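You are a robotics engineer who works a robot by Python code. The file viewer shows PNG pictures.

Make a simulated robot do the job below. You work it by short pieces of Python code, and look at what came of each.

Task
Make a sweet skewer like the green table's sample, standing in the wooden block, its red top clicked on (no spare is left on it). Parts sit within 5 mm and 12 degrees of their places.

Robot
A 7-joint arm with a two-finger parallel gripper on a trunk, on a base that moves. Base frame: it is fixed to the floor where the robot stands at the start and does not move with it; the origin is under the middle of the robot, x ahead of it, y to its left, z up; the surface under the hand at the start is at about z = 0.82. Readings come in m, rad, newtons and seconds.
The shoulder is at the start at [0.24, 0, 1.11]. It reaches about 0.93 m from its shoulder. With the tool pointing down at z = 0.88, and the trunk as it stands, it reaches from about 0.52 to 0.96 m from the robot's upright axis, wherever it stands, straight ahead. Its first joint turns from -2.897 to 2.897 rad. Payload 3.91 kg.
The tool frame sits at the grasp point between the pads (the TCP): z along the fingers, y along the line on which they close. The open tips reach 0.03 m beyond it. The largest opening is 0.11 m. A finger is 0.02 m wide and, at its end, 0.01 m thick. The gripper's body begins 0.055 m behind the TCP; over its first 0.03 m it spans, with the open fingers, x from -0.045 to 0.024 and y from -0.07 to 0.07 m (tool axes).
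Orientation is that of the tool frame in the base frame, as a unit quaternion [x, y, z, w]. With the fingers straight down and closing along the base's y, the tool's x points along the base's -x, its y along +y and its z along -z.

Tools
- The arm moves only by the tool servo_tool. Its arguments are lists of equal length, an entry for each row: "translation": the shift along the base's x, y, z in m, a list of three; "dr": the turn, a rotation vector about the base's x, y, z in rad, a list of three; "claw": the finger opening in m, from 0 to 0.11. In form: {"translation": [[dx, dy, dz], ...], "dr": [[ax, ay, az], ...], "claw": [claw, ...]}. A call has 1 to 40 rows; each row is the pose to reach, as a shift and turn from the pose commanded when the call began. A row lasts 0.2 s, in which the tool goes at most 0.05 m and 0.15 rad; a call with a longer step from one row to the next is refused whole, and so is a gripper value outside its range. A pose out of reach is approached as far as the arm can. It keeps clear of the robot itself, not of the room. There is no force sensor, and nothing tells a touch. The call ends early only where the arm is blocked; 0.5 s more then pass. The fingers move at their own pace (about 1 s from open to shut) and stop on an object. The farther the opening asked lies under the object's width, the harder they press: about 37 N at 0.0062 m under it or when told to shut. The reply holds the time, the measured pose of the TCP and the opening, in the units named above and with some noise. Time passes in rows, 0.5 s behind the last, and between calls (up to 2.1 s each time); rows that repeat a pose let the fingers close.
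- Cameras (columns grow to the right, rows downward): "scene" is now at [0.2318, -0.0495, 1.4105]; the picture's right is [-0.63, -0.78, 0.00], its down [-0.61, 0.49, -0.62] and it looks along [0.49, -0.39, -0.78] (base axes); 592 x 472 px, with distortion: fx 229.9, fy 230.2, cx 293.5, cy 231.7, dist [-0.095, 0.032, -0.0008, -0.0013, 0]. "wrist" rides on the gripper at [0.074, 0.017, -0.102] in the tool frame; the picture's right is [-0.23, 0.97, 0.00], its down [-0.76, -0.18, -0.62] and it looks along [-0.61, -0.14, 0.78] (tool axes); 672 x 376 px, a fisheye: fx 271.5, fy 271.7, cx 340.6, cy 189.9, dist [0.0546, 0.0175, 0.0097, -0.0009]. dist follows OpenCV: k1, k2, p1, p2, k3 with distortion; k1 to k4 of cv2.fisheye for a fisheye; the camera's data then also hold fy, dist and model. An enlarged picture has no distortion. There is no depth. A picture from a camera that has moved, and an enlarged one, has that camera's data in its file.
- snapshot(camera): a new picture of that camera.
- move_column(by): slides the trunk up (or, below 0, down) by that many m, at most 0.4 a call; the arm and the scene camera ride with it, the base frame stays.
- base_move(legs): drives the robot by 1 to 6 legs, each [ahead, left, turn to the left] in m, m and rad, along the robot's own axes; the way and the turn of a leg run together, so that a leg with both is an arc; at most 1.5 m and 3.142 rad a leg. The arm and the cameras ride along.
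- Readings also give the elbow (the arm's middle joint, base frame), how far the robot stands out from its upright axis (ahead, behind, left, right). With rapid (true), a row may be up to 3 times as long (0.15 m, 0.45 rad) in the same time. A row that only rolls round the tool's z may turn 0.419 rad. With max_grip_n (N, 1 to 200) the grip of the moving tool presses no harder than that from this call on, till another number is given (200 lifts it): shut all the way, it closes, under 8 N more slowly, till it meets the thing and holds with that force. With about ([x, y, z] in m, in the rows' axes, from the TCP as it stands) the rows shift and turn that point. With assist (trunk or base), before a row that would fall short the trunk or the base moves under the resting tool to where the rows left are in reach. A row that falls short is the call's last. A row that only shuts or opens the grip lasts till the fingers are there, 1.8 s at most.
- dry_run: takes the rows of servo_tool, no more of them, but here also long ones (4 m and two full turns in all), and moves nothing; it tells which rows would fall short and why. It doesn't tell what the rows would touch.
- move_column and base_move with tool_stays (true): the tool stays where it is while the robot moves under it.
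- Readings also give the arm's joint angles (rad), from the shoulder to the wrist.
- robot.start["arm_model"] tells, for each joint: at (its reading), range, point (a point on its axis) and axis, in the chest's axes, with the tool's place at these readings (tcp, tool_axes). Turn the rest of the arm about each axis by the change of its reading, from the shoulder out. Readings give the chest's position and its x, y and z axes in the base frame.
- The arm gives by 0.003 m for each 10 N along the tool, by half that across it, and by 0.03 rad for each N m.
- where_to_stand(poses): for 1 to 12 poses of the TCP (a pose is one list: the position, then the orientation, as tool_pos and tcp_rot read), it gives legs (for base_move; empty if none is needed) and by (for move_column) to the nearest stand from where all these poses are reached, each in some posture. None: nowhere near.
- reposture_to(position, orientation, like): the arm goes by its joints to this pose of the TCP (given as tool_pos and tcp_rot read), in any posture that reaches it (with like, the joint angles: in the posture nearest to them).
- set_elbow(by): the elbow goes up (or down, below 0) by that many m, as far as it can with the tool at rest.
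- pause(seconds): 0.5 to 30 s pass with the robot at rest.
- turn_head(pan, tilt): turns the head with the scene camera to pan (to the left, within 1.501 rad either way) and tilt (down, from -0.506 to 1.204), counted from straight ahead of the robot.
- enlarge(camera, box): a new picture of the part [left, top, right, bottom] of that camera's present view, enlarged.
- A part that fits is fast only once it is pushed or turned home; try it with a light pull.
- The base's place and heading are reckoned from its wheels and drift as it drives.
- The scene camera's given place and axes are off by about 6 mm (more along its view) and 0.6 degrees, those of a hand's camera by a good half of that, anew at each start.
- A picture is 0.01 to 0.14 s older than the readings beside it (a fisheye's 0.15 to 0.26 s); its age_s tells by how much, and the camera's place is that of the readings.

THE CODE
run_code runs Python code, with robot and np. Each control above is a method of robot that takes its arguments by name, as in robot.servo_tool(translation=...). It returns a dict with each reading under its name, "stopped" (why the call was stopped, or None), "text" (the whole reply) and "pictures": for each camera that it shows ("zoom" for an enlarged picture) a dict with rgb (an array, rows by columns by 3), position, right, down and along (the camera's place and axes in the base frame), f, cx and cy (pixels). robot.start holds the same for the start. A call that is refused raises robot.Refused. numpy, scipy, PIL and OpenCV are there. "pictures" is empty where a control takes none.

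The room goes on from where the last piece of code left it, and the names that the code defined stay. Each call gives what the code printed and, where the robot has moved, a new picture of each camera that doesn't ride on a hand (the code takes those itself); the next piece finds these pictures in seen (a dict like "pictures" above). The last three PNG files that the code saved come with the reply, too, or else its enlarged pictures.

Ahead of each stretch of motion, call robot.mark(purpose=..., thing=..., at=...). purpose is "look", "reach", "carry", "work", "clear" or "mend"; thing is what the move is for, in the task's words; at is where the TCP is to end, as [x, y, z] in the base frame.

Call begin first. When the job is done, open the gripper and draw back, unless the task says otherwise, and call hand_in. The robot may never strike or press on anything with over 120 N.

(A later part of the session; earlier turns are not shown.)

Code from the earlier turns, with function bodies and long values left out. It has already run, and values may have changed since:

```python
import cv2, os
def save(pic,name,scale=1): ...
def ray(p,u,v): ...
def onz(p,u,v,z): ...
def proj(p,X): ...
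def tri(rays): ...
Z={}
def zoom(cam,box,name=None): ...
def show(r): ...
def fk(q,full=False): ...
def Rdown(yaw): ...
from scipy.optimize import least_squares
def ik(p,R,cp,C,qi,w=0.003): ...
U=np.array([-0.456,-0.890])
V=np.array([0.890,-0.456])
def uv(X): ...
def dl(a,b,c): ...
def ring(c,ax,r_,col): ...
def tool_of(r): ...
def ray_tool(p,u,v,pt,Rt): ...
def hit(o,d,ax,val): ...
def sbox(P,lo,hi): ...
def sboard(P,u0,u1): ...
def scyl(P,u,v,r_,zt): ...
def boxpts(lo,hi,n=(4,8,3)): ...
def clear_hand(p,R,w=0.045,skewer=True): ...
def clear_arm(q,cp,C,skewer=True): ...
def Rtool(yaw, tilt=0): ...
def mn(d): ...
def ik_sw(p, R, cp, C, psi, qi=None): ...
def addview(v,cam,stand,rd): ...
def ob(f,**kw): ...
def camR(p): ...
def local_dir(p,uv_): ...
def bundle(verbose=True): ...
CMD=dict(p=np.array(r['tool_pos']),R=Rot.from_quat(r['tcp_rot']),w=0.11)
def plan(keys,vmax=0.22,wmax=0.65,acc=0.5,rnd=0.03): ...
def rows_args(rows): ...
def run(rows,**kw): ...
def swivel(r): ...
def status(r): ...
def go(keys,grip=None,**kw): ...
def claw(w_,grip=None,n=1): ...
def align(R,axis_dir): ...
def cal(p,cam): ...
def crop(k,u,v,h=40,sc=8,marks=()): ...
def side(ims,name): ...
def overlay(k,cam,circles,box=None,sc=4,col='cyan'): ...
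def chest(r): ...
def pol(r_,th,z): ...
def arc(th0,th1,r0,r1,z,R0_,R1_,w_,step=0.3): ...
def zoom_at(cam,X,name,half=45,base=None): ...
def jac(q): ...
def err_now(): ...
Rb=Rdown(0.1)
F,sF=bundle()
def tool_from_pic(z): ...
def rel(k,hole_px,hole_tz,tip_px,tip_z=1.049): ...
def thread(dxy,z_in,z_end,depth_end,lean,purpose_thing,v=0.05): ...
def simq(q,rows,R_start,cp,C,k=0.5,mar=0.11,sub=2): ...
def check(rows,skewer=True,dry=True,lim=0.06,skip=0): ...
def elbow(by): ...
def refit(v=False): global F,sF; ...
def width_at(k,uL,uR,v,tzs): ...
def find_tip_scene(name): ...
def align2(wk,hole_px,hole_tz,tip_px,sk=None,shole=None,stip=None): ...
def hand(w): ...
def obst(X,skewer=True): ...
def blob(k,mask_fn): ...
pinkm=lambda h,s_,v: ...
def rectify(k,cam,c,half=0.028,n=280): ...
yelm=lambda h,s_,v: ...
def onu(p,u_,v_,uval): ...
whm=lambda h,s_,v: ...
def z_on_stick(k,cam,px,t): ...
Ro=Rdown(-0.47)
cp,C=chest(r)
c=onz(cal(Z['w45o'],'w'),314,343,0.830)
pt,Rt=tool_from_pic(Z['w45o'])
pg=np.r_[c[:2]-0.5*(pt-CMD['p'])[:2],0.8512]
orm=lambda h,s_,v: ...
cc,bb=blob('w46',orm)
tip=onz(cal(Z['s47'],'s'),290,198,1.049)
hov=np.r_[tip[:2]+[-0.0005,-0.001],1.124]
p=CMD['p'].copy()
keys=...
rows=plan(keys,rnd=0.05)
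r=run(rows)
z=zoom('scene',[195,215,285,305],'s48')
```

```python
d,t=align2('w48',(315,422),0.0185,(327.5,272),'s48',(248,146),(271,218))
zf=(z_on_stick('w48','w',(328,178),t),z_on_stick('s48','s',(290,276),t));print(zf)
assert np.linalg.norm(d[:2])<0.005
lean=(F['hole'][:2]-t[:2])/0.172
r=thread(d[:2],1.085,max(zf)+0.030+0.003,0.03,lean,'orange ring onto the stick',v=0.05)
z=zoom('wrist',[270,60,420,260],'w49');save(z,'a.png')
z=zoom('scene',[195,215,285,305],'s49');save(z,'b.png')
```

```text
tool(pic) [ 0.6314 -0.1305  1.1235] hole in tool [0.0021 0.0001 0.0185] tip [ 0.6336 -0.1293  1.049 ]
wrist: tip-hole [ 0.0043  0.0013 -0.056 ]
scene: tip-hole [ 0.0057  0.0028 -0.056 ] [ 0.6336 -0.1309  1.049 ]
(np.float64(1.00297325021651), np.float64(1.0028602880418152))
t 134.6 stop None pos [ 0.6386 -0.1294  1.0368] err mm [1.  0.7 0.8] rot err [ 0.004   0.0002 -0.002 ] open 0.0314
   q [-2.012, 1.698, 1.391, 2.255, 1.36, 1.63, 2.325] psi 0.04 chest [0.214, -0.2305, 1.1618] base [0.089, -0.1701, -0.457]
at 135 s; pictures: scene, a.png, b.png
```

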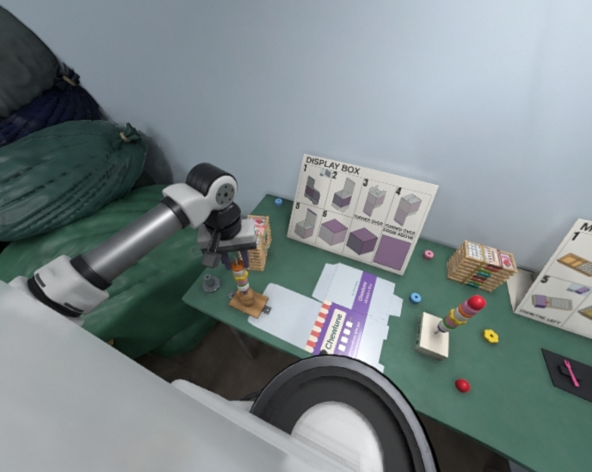

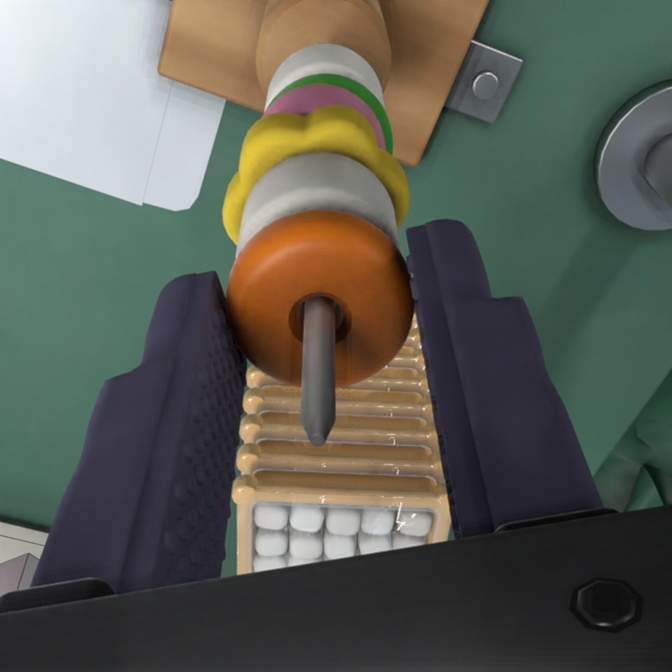

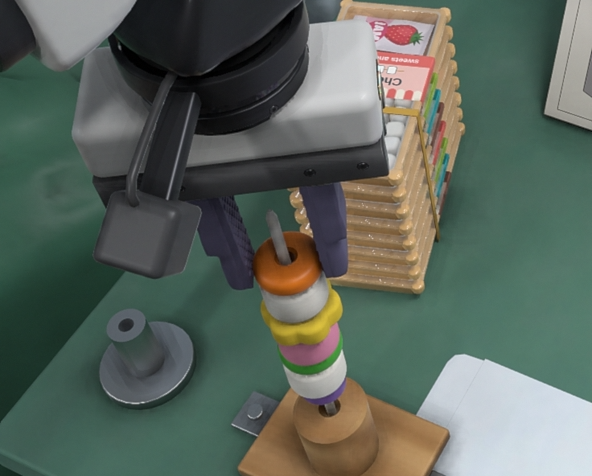

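```python
def sboard(P,u0,u1):
    n=np.array([-0.213,0.124]);n/=np.linalg.norm(n)
    q=np.stack([u0-P[:,0],P[:,0]-u1,(P[:,1]-0.895)*n[0]+(P[:,2]-0.823)*n[1],P[:,2]-1.08],1)
    return np.linalg.norm(np.maximum(q,0),axis=1)+np.minimum(q.max(1),0)
def obst(X,skewer=True):
    P=np.stack([X[:,:2]@U,X[:,:2]@V,X[:,2]],1)
    o=dict(wall=1.093-P[:,1],board1=sboard(P,-0.178,0.2435),board2=sboard(P,0.572,1.01),
      stackR=sbox(P,(0.378,0.939,0.7),(0.519,1.010,0.949)),sample=scyl(P,0.338,0.723,0.018,1.06),sblock=sbox(P,(0.302,0.672,0.7),(0.375,0.775,0.858)))
    a=np.arctan2(0.0186,0.0615);c,s_=np.cos(a),np.sin(a);Q=P-[-0.236,0.787,0]
    o['stackL']=sbox(np.stack([c*Q[:,0]+s_*Q[:,1],-s_*Q[:,0]+c*Q[:,1],Q[:,2]],1),(-0.037,-0.070,0.7),(0.037,0.070,0.948))
    if skewer: o['skewer']=scyl(P,-0.174,0.622,0.018,1.052)
    return o
res=[];c=np.r_[F['pink2'][:2],0.835]
for yaw in np.arange(-1.5,1.7,0.1):
    for tilt in(-0.2,-0.1,0,0.1,0.2):
        R=Rtool(yaw,tilt).as_matrix()
        for dy in(-0.005,0,0.005):
            p=c-R[:,2]*0.023+R[:,1]*dy
            cl=[mn(clear_hand(p+[0,0,dz],R,0.05,False)) for dz in(0,0.03,0.06,0.1,0.15)];k,dd=min(cl,key=lambda x:x[1]);res.append((dd,round(yaw,2),tilt,dy,k))
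res.sort(reverse=True)
for x in res[:15]: print(x)
print([x for x in res if x[2]==0 and x[3]==0][:10])
```

```text
(0.012, np.float64(1.6), -0.1, 0.005, 'stackR')
(0.012, np.float64(1.6), -0.1, 0, 'board1')
(0.012, np.float64(1.5), -0.1, 0.005, 'stackR')
(0.012, np.float64(1.4), -0.1, 0.005, 'board1')
(0.01, np.float64(1.5), -0.1, 0, 'board1')
(0.01, np.float64(1.3), -0.1, 0.005, 'board1')
(0.01, np.float64(0.1), 0, 0, 'board1')
(0.009, np.float64(0.3), -0.1, -0.005, 'board1')
(0.009, np.float64(0.1), 0, -0.005, 'stackR')
(0.008, np.float64(1.6), 0, -0.005, 'stackR')
(0.008, np.float64(1.6), -0.1, -0.005, 'board1')
(0.008, np.float64(1.4), -0.1, 0, 'board1')
(0.008, np.float64(1.2), -0.1, 0.005, 'board1')
(0.008, np.float64(-0.1), -0.1, -0.005, 'board1')
(0.007, np.float64(1.3), -0.1, 0, 'board1')
[(0.01, np.float64(0.1), 0, 0, 'board1'), (0.007, np.float64(0.2), 0, 0, 'stackR'), (0.007, np.float64(0.0), 0, 0, 'stackR'), (0.006, np.float64(1.6), 0, 0, 'stackR'), (0.006, np.float64(1.5), 0, 0, 'stackR'), (0.006, np.float64(1.4), 0, 0, 'stackR'), (0.006, np.float64(1.3), 0, 0, 'stackR'), (0.006, np.float64(1.2), 0, 0, 'stackR'), (0.006, np.float64(1.1), 0, 0, 'stackR'), (0.006, np.float64(1.0), 0, 0, 'stackR')]
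at 135 s; pictures: none, as the robot has not moved
```

```python
for yaw in(0.0,0.05,0.1,0.15,0.2,0.25):
    R=Rtool(yaw,0).as_matrix();cl=[clear_hand(np.r_[c[:2],0.858+dz],R,0.042,False) for dz in np.arange(0,0.2,0.01)]
    print(yaw,{k:round(min(x[k] for x in cl),4) for k in('wall','board1','stackR')})
robot.mark(purpose='clear',thing='orange ring',at=CMD['p'].tolist())
r=claw(0.046)
z=zoom('scene',[195,215,285,305],'s50');save(z,'c.png')
p=CMD['p'].copy();Rp=Rdown(0.12);hov=np.r_[F['pink2'][:2],1.03]
keys=[(np.r_[p[:2],1.125],Rb,0.046),(np.r_[0.66,-0.50,1.125],Rp,0.042),(np.r_[0.715,-0.715,1.11],Rp,0.042),(np.r_[hov[:2],1.07],Rp,0.042),(hov,Rp,0.042)]
rows=plan(keys,rnd=0.04);Q=check(rows,skip=4);print(rows[:5,:3])
```

```text
0.0 {'wall': 0.0319, 'board1': 0.0084, 'stackR': 0.0065}
0.05 {'wall': 0.0304, 'board1': 0.0089, 'stackR': 0.0086}
0.1 {'wall': 0.0283, 'board1': 0.0095, 'stackR': 0.0111}
0.15 {'wall': 0.0264, 'board1': 0.0103, 'stackR': 0.0092}
0.2 {'wall': 0.0247, 'board1': 0.0113, 'stackR': 0.0071}
0.25 {'wall': 0.023, 'board1': 0.0124, 'stackR': 0.006}
t 135.4 stop None pos [ 0.6386 -0.1295  1.0369] err mm [1.  0.6 0.9] rot err [ 0.004   0.0002 -0.002 ] open 0.0464
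   q [-2.012, 1.698, 1.391, 2.255, 1.36, 1.632, 2.325] psi 0.04 chest [0.214, -0.2305, 1.1618] base [0.089, -0.1701, -0.457]
20 rows; clearances {'hand-wall': (0.028, 19), 'hand-board1': (0.035, 19), 'hand-stackR': (0.059, 19), 'hand-skewer': (0.059, 4)} end psi 0.18 [-0.19  1.76  1.67  1.06  1.36  1.58  1.7 ]
every row is in reach
[[ 0.6376 -0.1301  1.0456]
 [ 0.6376 -0.1301  1.0743]
 [ 0.6382 -0.1396  1.1145]
 [ 0.6406 -0.18    1.125 ]
 [ 0.6432 -0.2229  1.125 ]]
at 135 s; pictures: scene, c.png
```

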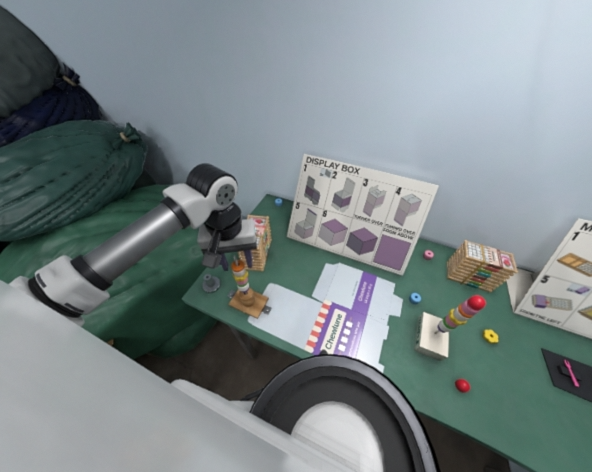

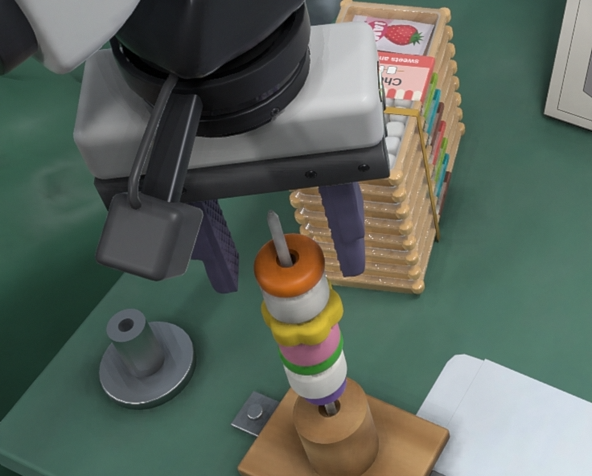

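```python
robot.mark(purpose='reach',thing='second pink sweet',at=hov.tolist())
r=run(rows);print(r['elbow'])
addview('w51','w',2,r);addview('s51','s',2,r)
Z['w51']=robot.snapshot(camera='wrist')['pictures']['wrist'];save(Z['w51'],'a.png',2)
z=zoom('wrist',[170,10,420,180],'w51mid');save(z,'b.png');print(proj(cal(z,'w'),[F['pink2'],F['srBL'],F['srFL'],F['srFLb']]))
z=zoom('scene',[395,150,525,290],'s51');save(z,'c.png')
```

```text
t 140.7 stop None pos [ 0.755  -0.7437  1.0288] err mm [-2.4 -0.3 -1.2] rot err [ 0.0021 -0.0019 -0.0039] open 0.0428
   q [-0.194, 1.758, 1.667, 1.079, 1.363, 1.578, 1.691] psi 0.18 chest [0.214, -0.2305, 1.1615] base [0.089, -0.1701, -0.457]
[0.6378, -0.4034, 1.2238]
[[476.1926 335.3493]
 [277.2485 316.9514]
 [313.8996  58.2814]
 [375.2037  86.876 ]]
at 141 s; pictures: scene, a.png, b.png, c.png
```

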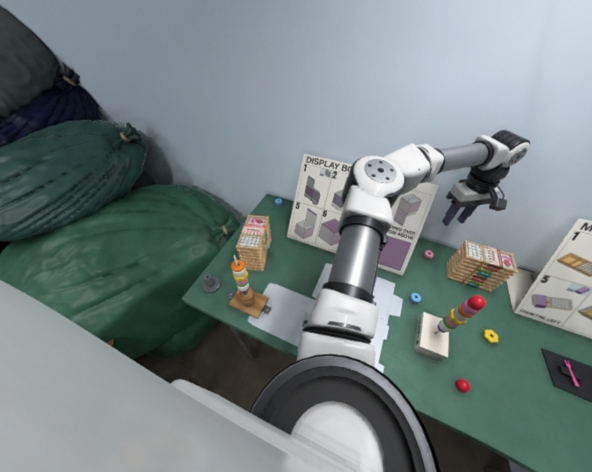

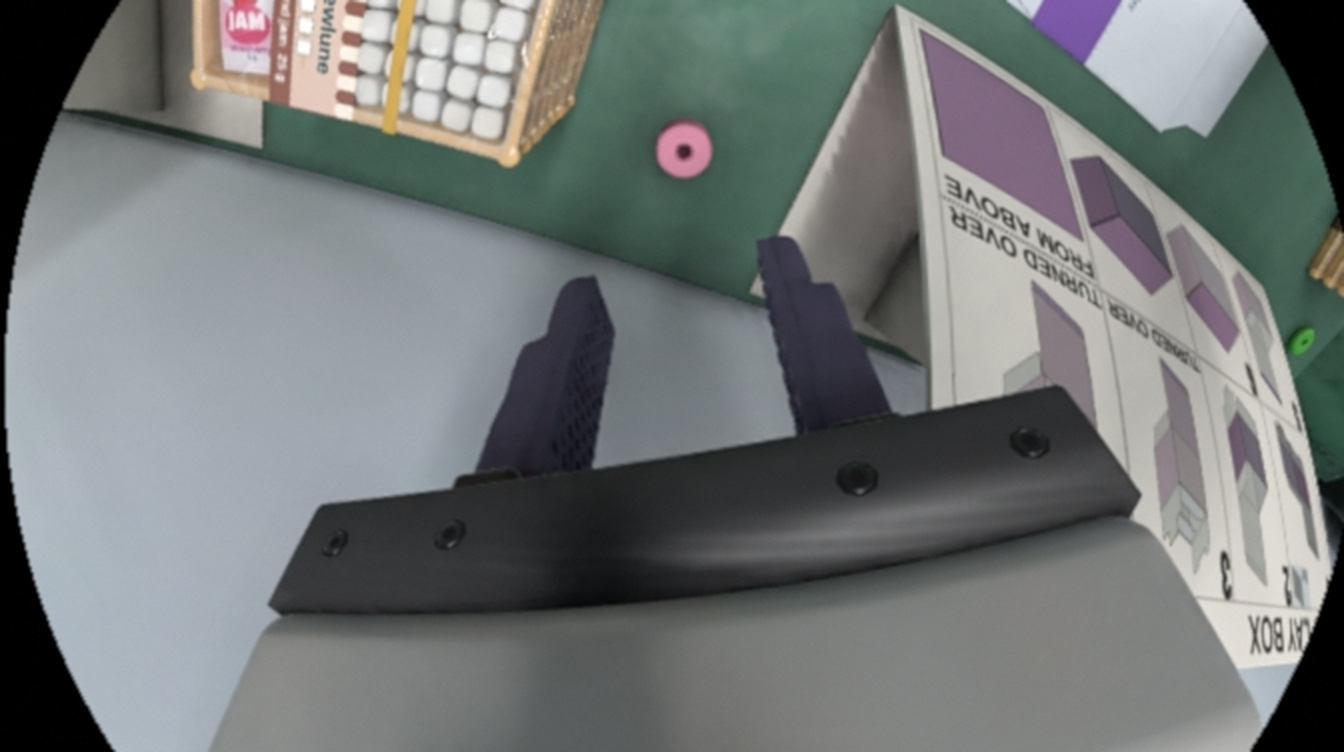

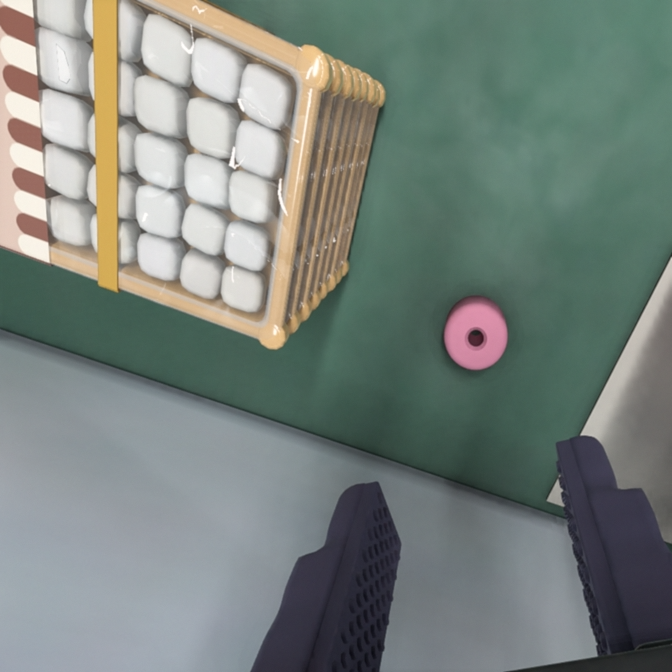

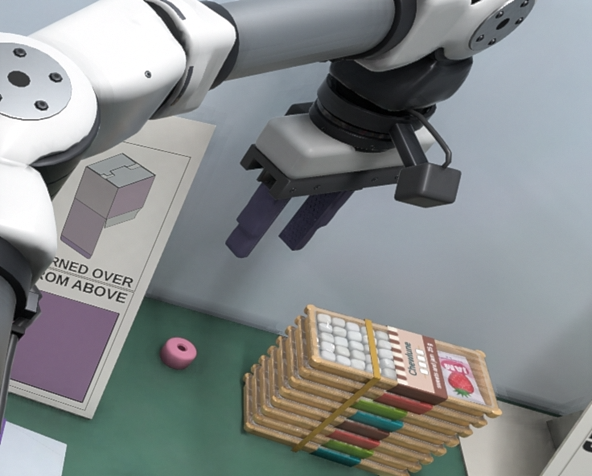

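```python
zz=cal(Z['w51mid'],'w');pt,Rt=tool_from_pic(Z['w51mid']);print('tool',pt,uv(pt),CMD['p'],(Rt*Rp.inv()).as_rotvec())
c=onz(zz,476,339,0.841);print('pink',c,uv(c))
for n,a in(('FL',(316,65)),('BL',(272,336))): print(n,uv(onz(zz,*a,0.9435)))
print('FLb',uv(onz(zz,374,94,0.831)),'BL edge',uv(onz(zz,272,349,0.9435)),'left edge',uv(onz(zz,287,336,0.9435)),uv(onz(zz,331,68,0.9435)))
print('plate',[uv(onz(zz,*a,0.822)) for a in[(671,256),(548,499)]],'wall',[uv(onz(zz,*a,0.82)) for a in[(0,330),(545,513)]])
zr=cal(Z['w51'],'w');print('top corner',tri([ray(zr,619,334),ray(cal(Z['s51'],'s'),215,123)]))
X,e=tri([ray(zr,619,334),ray(cal(Z['s51'],'s'),215,123)]);print(uv(X))
n=np.r_[-0.864*V,0.503];P0=np.r_[0.2*U+0.895*V,0.823]
for a in[(448,4),(456,70),(463,150),(465,200)]:
    o,dd=ray(zr,*a);X=o+dd*((P0-o)@n)/(dd@n);print('edge',uv(X))
zs=cal(Z['s51'],'s')
for a in[(215,123),(150,275),(92,417)]:
    o,dd=ray(zs,*a);X=o+dd*((P0-o)@n)/(dd@n);print('edge scene',uv(X))
```

```text
tool [ 0.7545 -0.7441  1.0286] [0.3182 1.0108 1.0286] [ 0.7574 -0.7434  1.03  ] [ 0.0008 -0.0006 -0.0072]
pink [ 0.759  -0.7436  0.841 ] [0.3157 1.0146 0.841 ]
FL [0.3825 0.9451 0.9435]
BL [0.3834 1.01   0.9435]
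FLb [0.3835 0.9464 0.831 ] BL edge [0.3828 1.0138 0.9435] left edge [0.3791 1.0084 0.9435] [0.379  0.9444 0.9435]
plate [array([0.2424, 0.9543, 0.822 ]), array([0.2423, 1.0888, 0.822 ])] wall [array([0.5376, 1.098 , 0.82  ]), array([0.2393, 1.0991, 0.82  ])]
top corner (array([ 0.7741, -0.6504,  1.1165]), [0.004799393595475119, 0.004799393595475279])
[0.2258 0.9856 1.1165]
edge [0.2434 0.9012 0.8335]
edge [0.2448 0.9547 0.9255]
edge [0.244  0.9919 0.9894]
edge [0.2433 1.0089 1.0186]
edge scene [0.2413 1.0477 1.0852]
edge scene [0.2402 0.9753 0.9608]
edge scene [0.2413 0.8973 0.8269]
at 141 s; pictures: none, as the robot has not moved
```

```python
pg=np.r_[c[:2]+[-0.0003,0.0],0.857]
rows=plan([(np.r_[pg[:2],1.0],Rp,0.042,0.1),(np.r_[pg[:2],0.905],Rp,0.042,0.1)]);Q=check(rows)
robot.mark(purpose='reach',thing='second pink sweet',at=pg.tolist())
r=run(rows)
Z['w52']=robot.snapshot(camera='wrist')['pictures']['wrist'];save(Z['w52'],'a.png',2)
z=zoom('wrist',[270,60,420,210],'w52p');save(z,'b.png');print(proj(cal(z,'w'),c))
z=zoom('scene',[405,190,505,290],'s52');save(z,'c.png')
```

```text
8 rows; clearances {'hand-wall': (0.026, 2), 'hand-board1': (0.01, 7), 'hand-stackR': (0.017, 7), 'arm-board1': (0.041, 7)} end psi 0.18 [-0.19  1.59  1.76  1.07  1.46  1.41  1.69]
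every row is in reach
t 143.1 stop None pos [ 0.7578 -0.744   0.907 ] err mm [-0.9 -0.4  2. ] rot err [-0.0001  0.002   0.0001] open 0.0428
   q [-0.192, 1.595, 1.759, 1.084, 1.459, 1.415, 1.679] psi 0.17 chest [0.214, -0.2307, 1.1615] base [0.089, -0.1701, -0.457]
[320.946  294.4684]
at 143 s; pictures: scene, a.png, b.png, c.png
```

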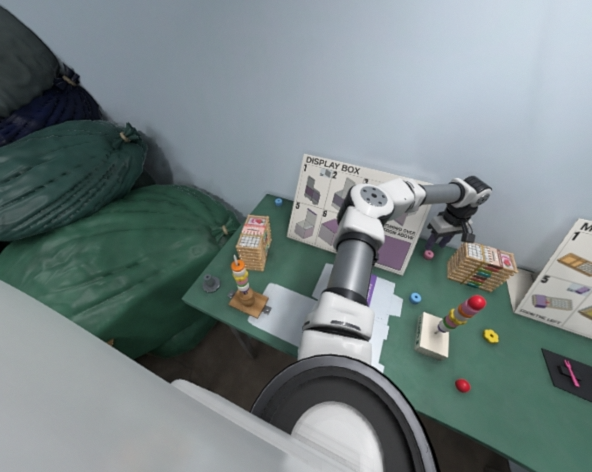

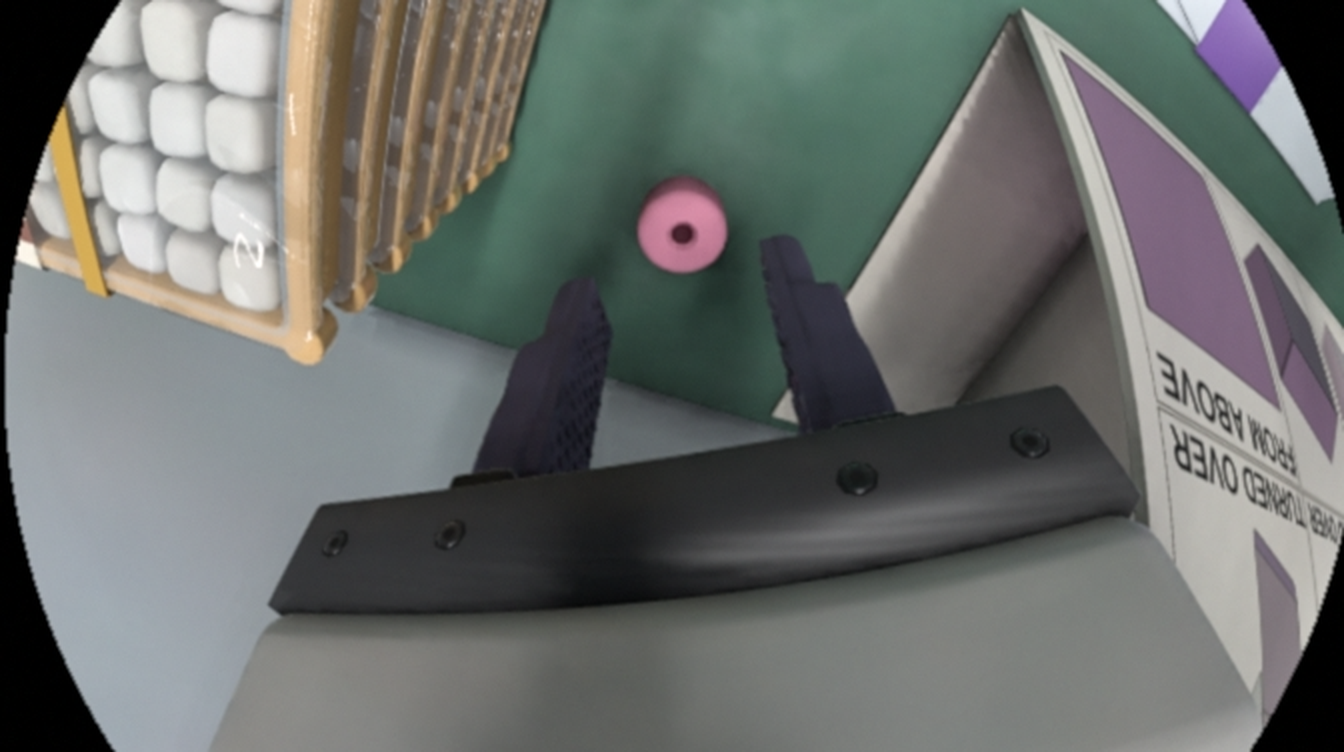

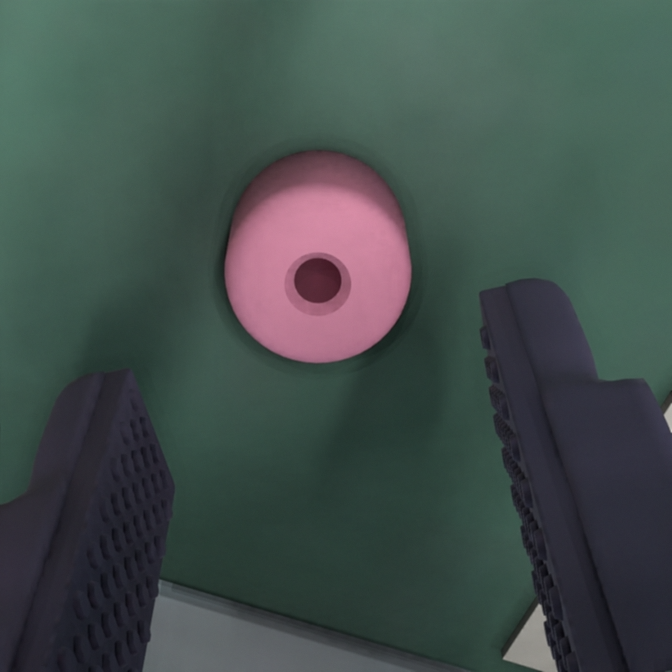

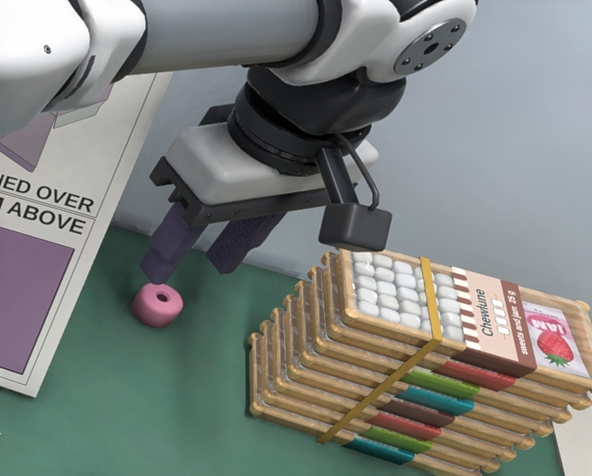

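```python
pt,Rt=tool_from_pic(Z['w52p']);zr=cal(Z['w52'],'w')
corner=Rt.inv().apply(onz(zr,152.5,172.5,0.9435)-pt);edge=Rt.inv().apply(onz(zr,152.5,182,0.9435)-pt);print('corner in tool',corner,edge)
c=onz(cal(Z['w52p'],'w'),318,284,0.841);print(c,Rt.inv().apply(c-pt),pt)
assert edge[0]>0.030
pg=np.r_[CMD['p'][:2],0.856]
r=go([(pg,Rp,0.042,0.05)])
z=zoom('wrist',[270,60,420,210],'w53');save(z,'a.png')
cc,bb=blob('w53',pinkm);print(cc,bb)
if abs(cc[0]-318)<35 and abs(cc[1]-412)<35:
    r=claw(0.0,grip=12)
    z=zoom('wrist',[270,60,420,210],'w54');save(z,'b.png')
z=find_tip_scene('s54');save(z,'c.png')
```

```text
corner in tool [ 0.0416 -0.0533 -0.0379] [ 0.0383 -0.0559 -0.0379]
[ 0.7572 -0.7439  0.841 ] [ 0.     -0.0001  0.0647] [ 0.7573 -0.7439  0.9057]
t 144.6 stop None pos [ 0.7578 -0.7415  0.8572] err mm [-0.9  2.1  1.2] rot err [-0.0001  0.002   0.0001] open 0.0417
   q [-0.175, 1.525, 1.796, 1.044, 1.494, 1.354, 1.696] psi 0.17 chest [0.2141, -0.2305, 1.1615] base [0.089, -0.1701, -0.457]
(np.float64(310.5), np.float64(393.0)) (np.int32(193), np.int32(263), np.int32(428), np.int32(523))
t 145.9 stop None pos [ 0.7579 -0.7415  0.8572] err mm [-0.8  2.1  1.2] rot err [-0.0001  0.002   0.0001] open 0.0297
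   q [-0.175, 1.525, 1.796, 1.042, 1.494, 1.354, 1.696] psi 0.17 chest [0.214, -0.2305, 1.1615] base [0.089, -0.1701, -0.457]
at 146 s; pictures: scene, a.png, b.png, c.png
```

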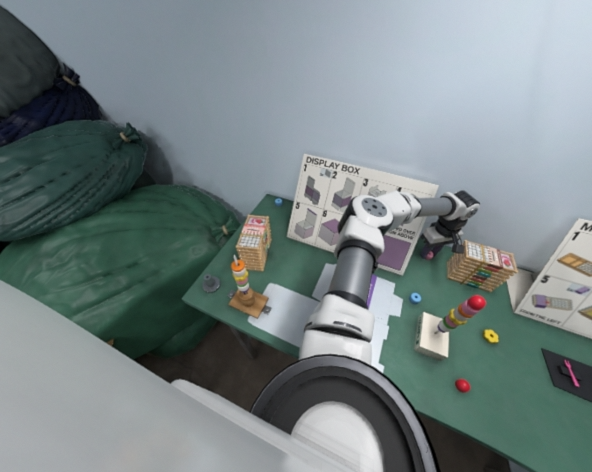

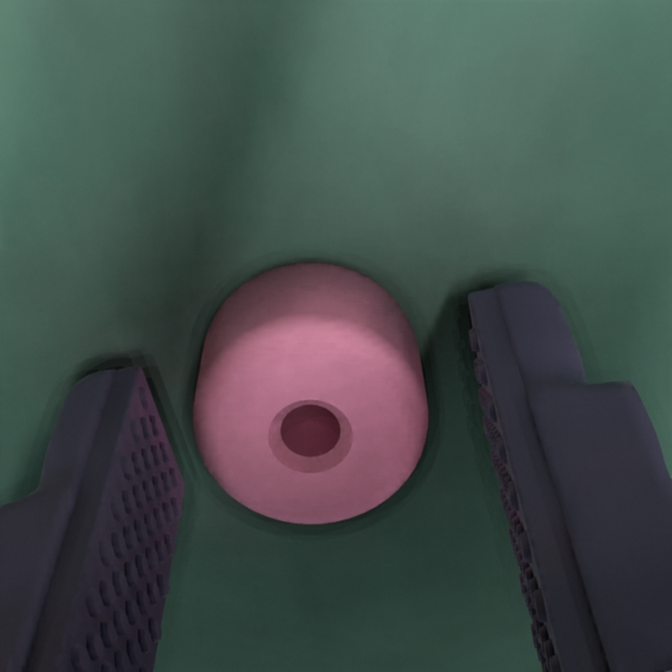

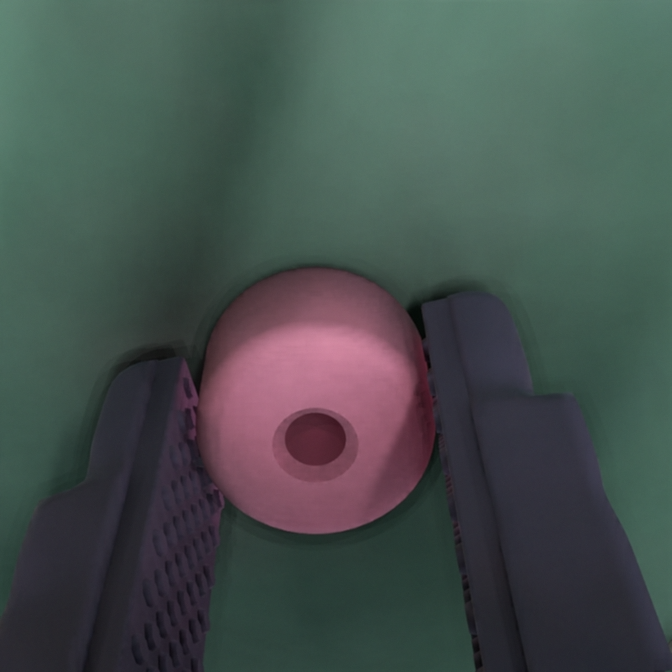

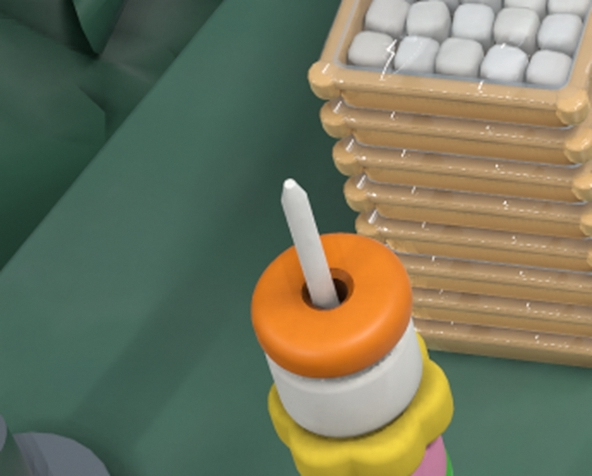

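```python
tip=onz(cal(Z['s54'],'s'),290,184,1.049);print(tip)
hov=np.r_[tip[:2]+[0.000,-0.0015],1.128]
p=CMD['p'].copy()
keys=[(np.r_[p[:2]+[-0.0005,-0.001],0.92],Rp,0,0.08),(np.r_[p[:2]+[-0.0005,-0.001],1.01],Rp,0,0.12),(np.r_[p[:2]+[-0.003,-0.001],1.08],Rp,0),(np.r_[0.70,-0.70,1.125],Rp,0),(np.r_[0.66,-0.45,1.128],Rp,0),(hov,Rb,0)]
rows=plan(keys,rnd=0.04);Q=check(rows)
robot.mark(purpose='carry',thing='second pink sweet to the stick',at=hov.tolist())
r=run(rows)
z=zoom('wrist',[270,60,420,210],'w55');save(z,'a.png');print(proj(cal(z,'w'),tip))
z=zoom('scene',[195,215,285,305],'s55');save(z,'b.png');print(proj(cal(z,'s'),tip))
```

```text
[ 0.6378 -0.13    1.049 ]
26 rows; clearances {'hand-wall': (0.026, 0), 'hand-board1': (0.01, 1), 'hand-stackR': (0.013, 0), 'hand-skewer': (0.046, 25), 'arm-board1': (0.015, 0)} end psi 0.07 [-2.01  1.83  1.21  2.16  1.15  1.71  2.35]
every row is in reach
t 151.6 stop None pos [ 0.636  -0.1296  1.13  ] err mm [-1.8  1.9  2. ] rot err [0.0018 0.0041 0.002 ] open 0.0293
   q [-2.002, 1.803, 1.183, 2.157, 1.157, 1.752, 2.34] psi 0.03 chest [0.2141, -0.2306, 1.1617] base [0.089, -0.1701, -0.457]
[328.6638 244.4319]
[270.2823 211.9255]
at 152 s; pictures: scene, a.png, b.png
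```

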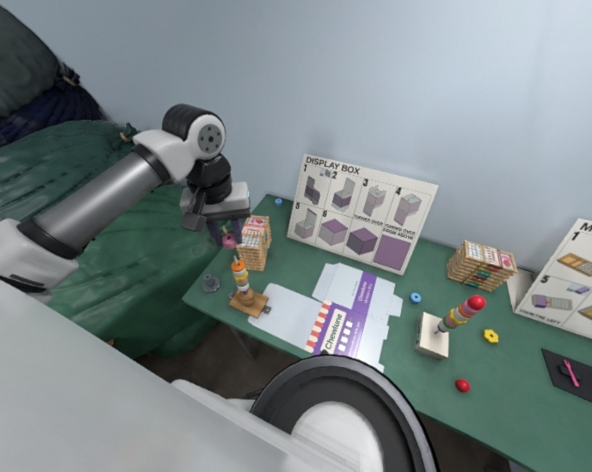

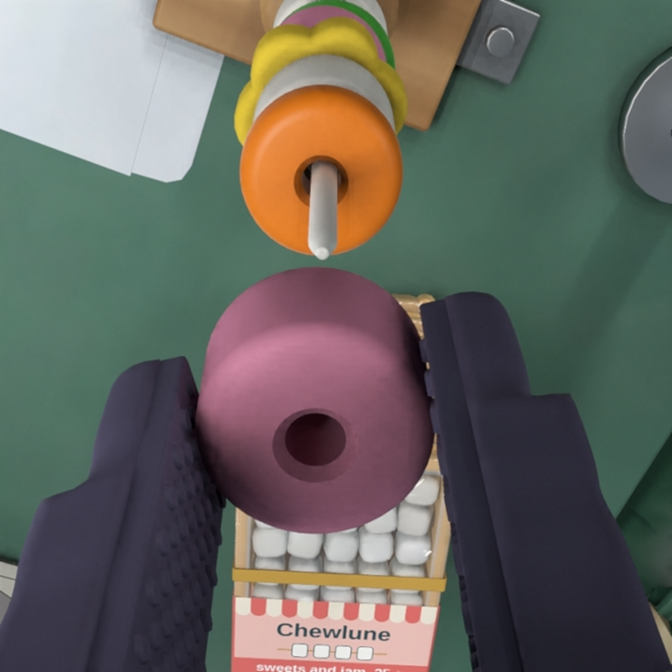

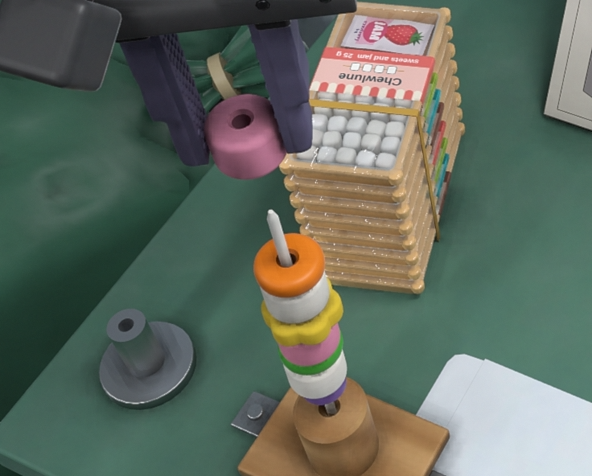

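```python
d,t=align2('w55',(315.5,444.5),0.0145,(321.5,253),'s55',(240,118),(271,213))
zf=(z_on_stick('w55','w',(322,183),t),z_on_stick('s55','s',(288,258),t));print(zf)
assert np.linalg.norm(d[:2])<0.005
lean=(F['hole'][:2]-t[:2])/0.172
r=thread(d[:2],1.092,max(zf)+0.0365+0.002,0.03,lean,'second pink sweet onto the stick',v=0.05)
z=zoom('wrist',[270,60,420,260],'w56');save(z,'a.png')
z=zoom('scene',[195,215,285,305],'s56');save(z,'b.png')
```

```text
tool(pic) [ 0.6374 -0.1317  1.1311] hole in tool [ 0.0013 -0.0001  0.0145] tip [ 0.6392 -0.1314  1.049 ]
wrist: tip-hole [ 0.0031  0.0005 -0.0676]
scene: tip-hole [ 0.0035  0.0019 -0.0676] [ 0.6372 -0.1304  1.049 ]
(np.float64(1.0171217593576267), np.float64(1.0130178022760163))
t 153.7 stop None pos [ 0.6388 -0.1292  1.0575] err mm [-1.1  1.3  1.9] rot err [0.0018 0.0041 0.002 ] open 0.0293
   q [-2.007, 1.717, 1.344, 2.234, 1.314, 1.66, 2.325] psi 0.03 chest [0.2144, -0.2315, 1.1623] base [0.089, -0.1701, -0.457]
at 154 s; pictures: scene, a.png, b.png
```

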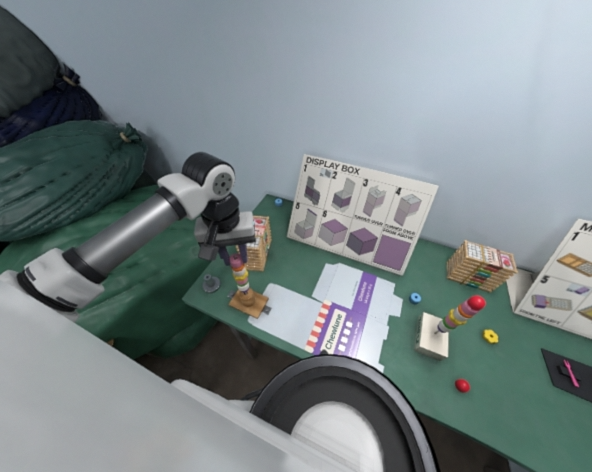

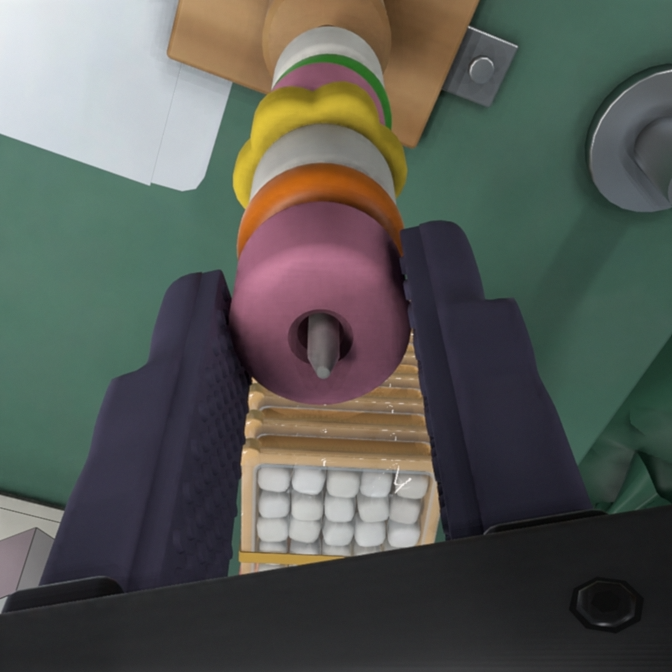

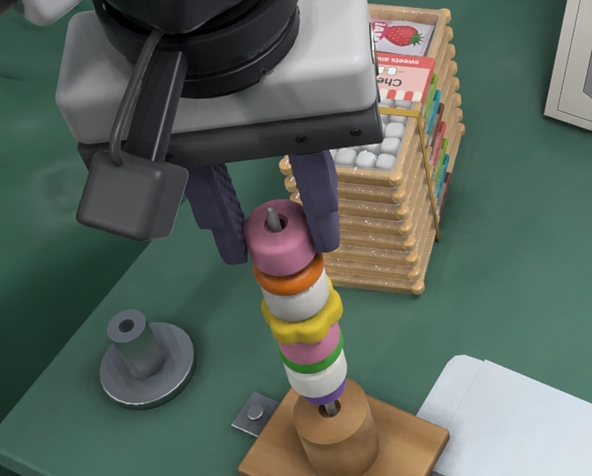

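```python
robot.mark(purpose='clear',thing='second pink sweet',at=CMD['p'].tolist())
r=claw(0.044)
z=zoom('scene',[205,230,275,310],'s57');save(z,'c.png')
z=zoom('scene',[445,368,481,404],'s57red');z=zoom('scene',[435,285,495,340],'s57sample');save(z,'b.png')
redm=lambda h,s_,v:((h>170)|(h<3))&(s_>150)&(v>40)
def contour(k):
    hsv=cv2.cvtColor(Z[k]['rgb'],cv2.COLOR_RGB2HSV).astype(int);m=redm(hsv[...,0],hsv[...,1],hsv[...,2]).astype(np.uint8)
    cs,_=cv2.findContours(m,cv2.RETR_EXTERNAL,cv2.CHAIN_APPROX_NONE);c_=max(cs,key=cv2.contourArea);return cv2.convexHull(c_)[:,0].astype(float)
def support(P,n=36):
    a=np.linspace(0,2*np.pi,n,endpoint=False);return (P@np.stack([np.cos(a),np.sin(a)])).max(0)
ks=[('w45red','w'),('s57red','s'),('w0c','w'),('s1front','s'),('s2front','s')]
obsS={k:support(contour(k)) for k,_ in ks if k not in('w0c',)};ks=[k for k in ks if k[0] in obsS]
th=np.linspace(0,2*np.pi,40,endpoint=False)
def prof(r0,hc,hd,rb):
    return [(rb,0.0),(r0,hc*0.5),(r0,hc)]+[(r0*np.cos(a),hc+hd*np.sin(a)) for a in np.linspace(0.15,1.55,10)]
def res(x):
    out=[]
    for i,(k,cam) in enumerate(ks):
        c=np.r_[x[4+2*i:6+2*i],0.82];P=np.vstack([c+np.stack([r_*np.cos(th),r_*np.sin(th),z_+0*th],1) for r_,z_ in prof(*x[:4])])
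        out.append((support(proj(cal(Z[k],cam),P))-obsS[k])/Z[k]['f']*1000)
    return np.concatenate(out)
s_=least_squares(res,np.r_[0.013,0.01,0.015,0.012,np.tile(F['red'][:2],len(ks))],x_scale=0.001,loss='soft_l1');print(s_.x,np.sqrt(np.mean(s_.fun**2)));redx=s_.x
side([overlay(k,cam,[(np.r_[s_.x[4+2*i:6+2*i],0.82+z_],r_) for r_,z_ in prof(*s_.x[:4])],None,1) for i,(k,cam) in enumerate(ks[:2])],'a.png')
```

```text
t 154.4 stop None pos [ 0.6388 -0.1292  1.0574] err mm [-1.1  1.3  1.8] rot err [ 0.0019  0.0021 -0.004 ] open 0.0444
   q [-2.007, 1.717, 1.344, 2.234, 1.314, 1.66, 2.334] psi 0.03 chest [0.2145, -0.2315, 1.1623] base [0.089, -0.1701, -0.457]
[ 0.013   0.0135  0.0122  0.0121  0.3719 -0.6597  0.3705 -0.6593  0.3717 -0.6598  0.3709 -0.659 ] 0.5277376893850347
at 155 s; pictures: scene, c.png, b.png, a.png
```

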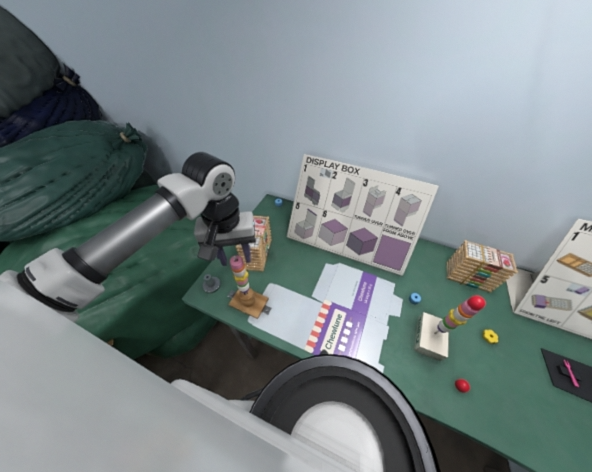

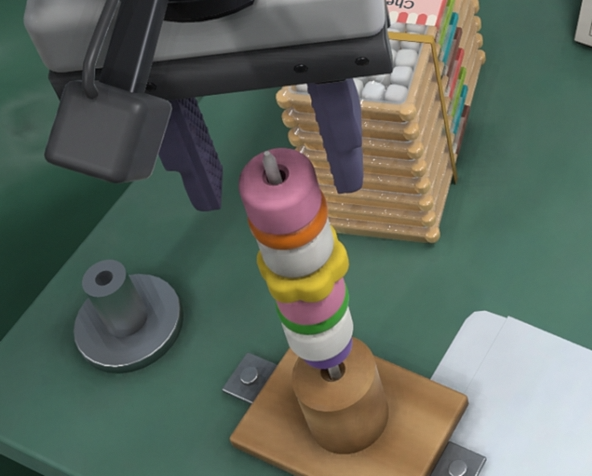

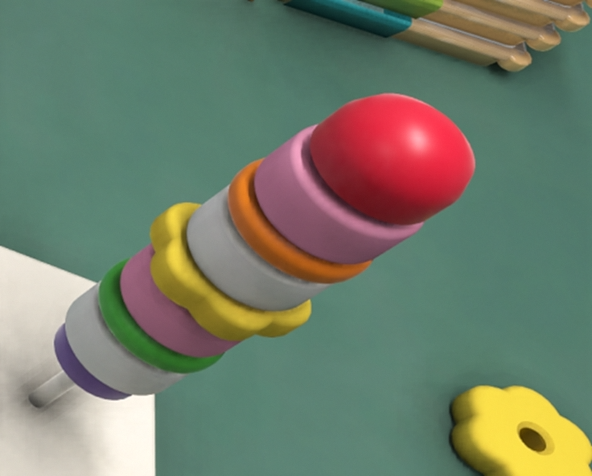

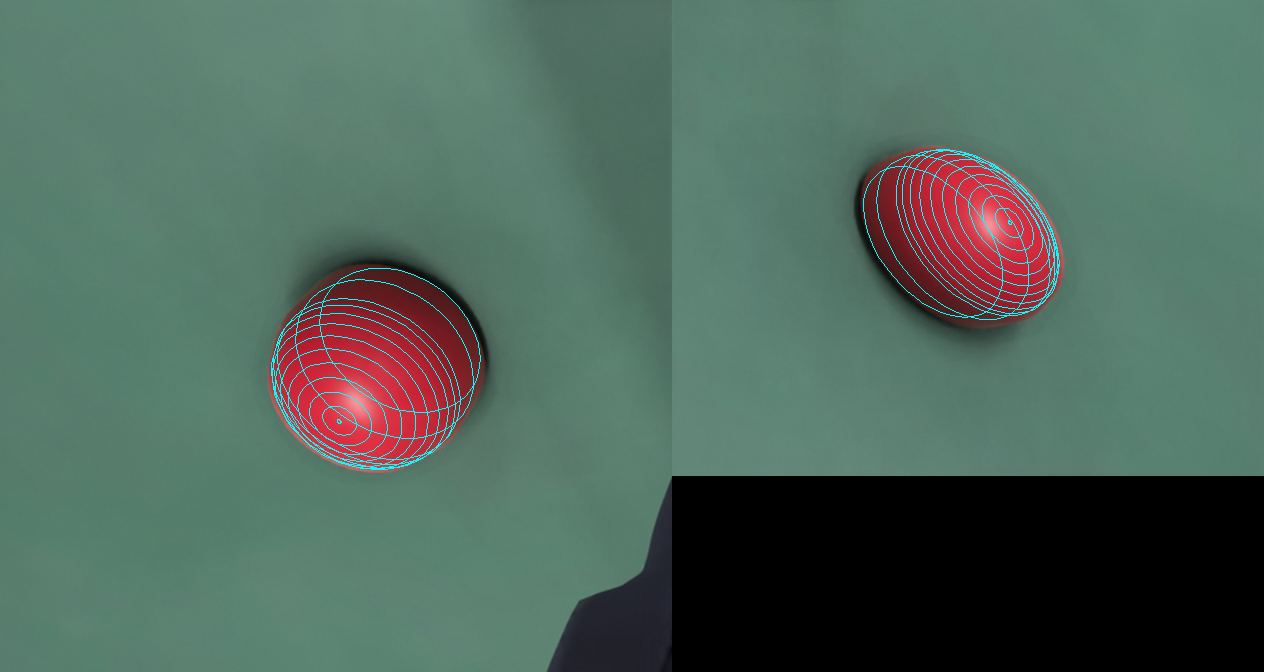

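```python
cr=np.array([0.3712,-0.6595]);cp,C=chest(r);qn=np.array([-0.09,1.7,1.9,2.1,1.6,1.2,0.8]);Rr=Rdown(-0.1)
for z_ in(0.93,0.90,0.853):
    out=[]
    for psi in(0.2,0.4,0.6,0.8):
        q,e,ps=ik_sw(np.r_[cr,z_],Rr.as_matrix(),cp,C,psi,qn);out.append((psi,round(q[1],2),mn(clear_arm(q,cp,C))[1]))
    print(z_,out,mn(clear_hand(np.r_[cr,z_],Rr.as_matrix())))
print(F['samplered'])
p=CMD['p'].copy();hov=np.r_[cr,0.925]
keys=[(np.r_[p[:2],1.128],Rb,0.044),(pol(0.345,-0.2,1.128),Rdown(0.05),0.044),(pol(0.34,-0.8,1.128),Rdown(-0.03),0.044),(np.r_[cr+[0.005,0.008],1.115],Rr,0.044),(np.r_[cr,1.03],Rr,0.044),(hov,Rr,0.044)]
rows=plan(keys,rnd=0.035);Q=check(rows,skip=3);print(rows[:5,:3])
```

```text
0.93 [(0.2, np.float64(1.72), 0.048), (0.4, np.float64(1.89), 0.061), (0.6, np.float64(2.06), 0.071), (0.8, np.float64(2.16), 0.078)] ('sample', 0.056)
0.9 [(0.2, np.float64(1.68), 0.023), (0.4, np.float64(1.85), 0.037), (0.6, np.float64(2.01), 0.048), (0.8, np.float64(2.16), 0.058)] ('sblock', 0.045)
0.853 [(0.2, np.float64(1.62), -0.011), (0.4, np.float64(1.78), 0.002), (0.6, np.float64(1.94), 0.015), (0.8, np.float64(2.08), 0.027)] ('sblock', 0.044)
[ 0.49   -0.6308  1.0423]
22 rows; clearances {'hand-sample': (0.033, 13), 'hand-sblock': (0.057, 21), 'arm-sample': (0.044, 21), 'hand-skewer': (0.048, 3)} end psi 0.20 [-0.14  1.71  1.74  2.2   1.55  1.36  0.74]
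every row is in reach
[[ 0.6399 -0.1305  1.0655]
 [ 0.6399 -0.1305  1.0951]
 [ 0.6402 -0.1541  1.1269]
 [ 0.6407 -0.1977  1.128 ]
 [ 0.6413 -0.2414  1.128 ]]
at 155 s; pictures: scene
```

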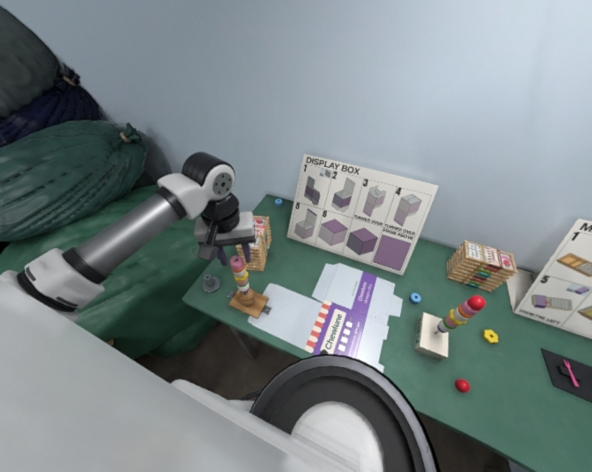

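```python
hov=np.r_[cr,0.91];keys[-1]=(hov,Rr,0.044)
rows=plan(keys,rnd=0.035);Q=check(rows,skip=3,dry=False)
robot.mark(purpose='reach',thing='red top',at=hov.tolist())
r=run(rows);print(r['elbow'])
r=elbow(0.16)
cp,C=chest(r);print(mn(clear_arm(np.array(r['joint angles']),cp,C)))
z=zoom('wrist',[270,60,420,210],'w58');save(z,'a.png')
z=zoom('scene',[400,250,560,410],'s58');save(z,'b.png')
def contour(k):
    rgb=Z[k]['rgb'].astype(int);m=((rgb[...,0]-rgb[...,1]>18)&(rgb[...,0]>1.35*rgb[...,2])&(rgb[...,1]-rgb[...,2]<14)).astype(np.uint8)
    m=cv2.morphologyEx(m,cv2.MORPH_OPEN,np.ones((7,7),np.uint8))
    cs,_=cv2.findContours(m,cv2.RETR_EXTERNAL,cv2.CHAIN_APPROX_NONE);c_=max(cs,key=cv2.contourArea);return cv2.convexHull(c_)[:,0].astype(float)
def redpts(c,shape,R=np.eye(3)): return np.vstack([c+np.stack([r_*np.cos(th),r_*np.sin(th),z_+0*th],1)@R.T for r_,z_ in prof(*shape)])
sup=support(contour('w58'));sup2=support(contour('w45red'))
def res(x): return np.r_[(support(proj(cal(Z['w58'],'w'),redpts(np.r_[x[4:6],0.82],x[:4])))-sup),(support(proj(cal(Z['w45red'],'w'),redpts(np.r_[x[6:8],0.82],x[:4])))-sup2)]
s_=least_squares(res,np.r_[redx[:4],cr,cr],x_scale=0.001,loss='soft_l1');print(s_.x,np.sqrt(np.mean(s_.fun**2)));shape=s_.x[:4];c=s_.x[4:6]
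pt,Rt=tool_from_pic(Z['w58']);print(pt,CMD['p'])
```

```text
23 rows; clearances {'hand-sample': (0.033, 14), 'hand-sblock': (0.049, 22), 'arm-sample': (0.031, 22), 'hand-skewer': (0.047, 3)} end psi 0.19 [-0.13  1.69  1.77  2.19  1.59  1.34  0.73]
t 159.8 stop None pos [ 0.3701 -0.6553  0.9097] err mm [-1.1  4.2 -0.3] rot err [ 0.0039 -0.0022  0.002 ] open 0.0444
   q [-0.131, 1.71, 1.778, 2.199, 1.58, 1.325, 0.726] psi 0.22 chest [0.2142, -0.2305, 1.1607] base [0.089, -0.1701, -0.457]
[0.6312, -0.4222, 1.2043]
t 161.1 stop None pos [ 0.3699 -0.6557  0.9098] err mm [-1.3  3.8 -0.2] rot err [ 0.0017 -0.0061 -0.    ] open 0.0444
   q [0.044, 2.149, 2.086, 2.199, 1.306, 0.862, 0.792] psi 0.75 chest [0.2138, -0.2305, 1.1606] base [0.089, -0.1701, -0.457]
[0.5612, -0.4543, 1.3433] []
('sample', 0.063)
[ 0.0139  0.0095  0.0154  0.0138  0.3714 -0.661   0.372  -0.6613] 0.5947054614669879
[ 0.371  -0.6573  0.9088] [ 0.3712 -0.6595  0.91  ]
at 161 s; pictures: scene, a.png, b.png
```

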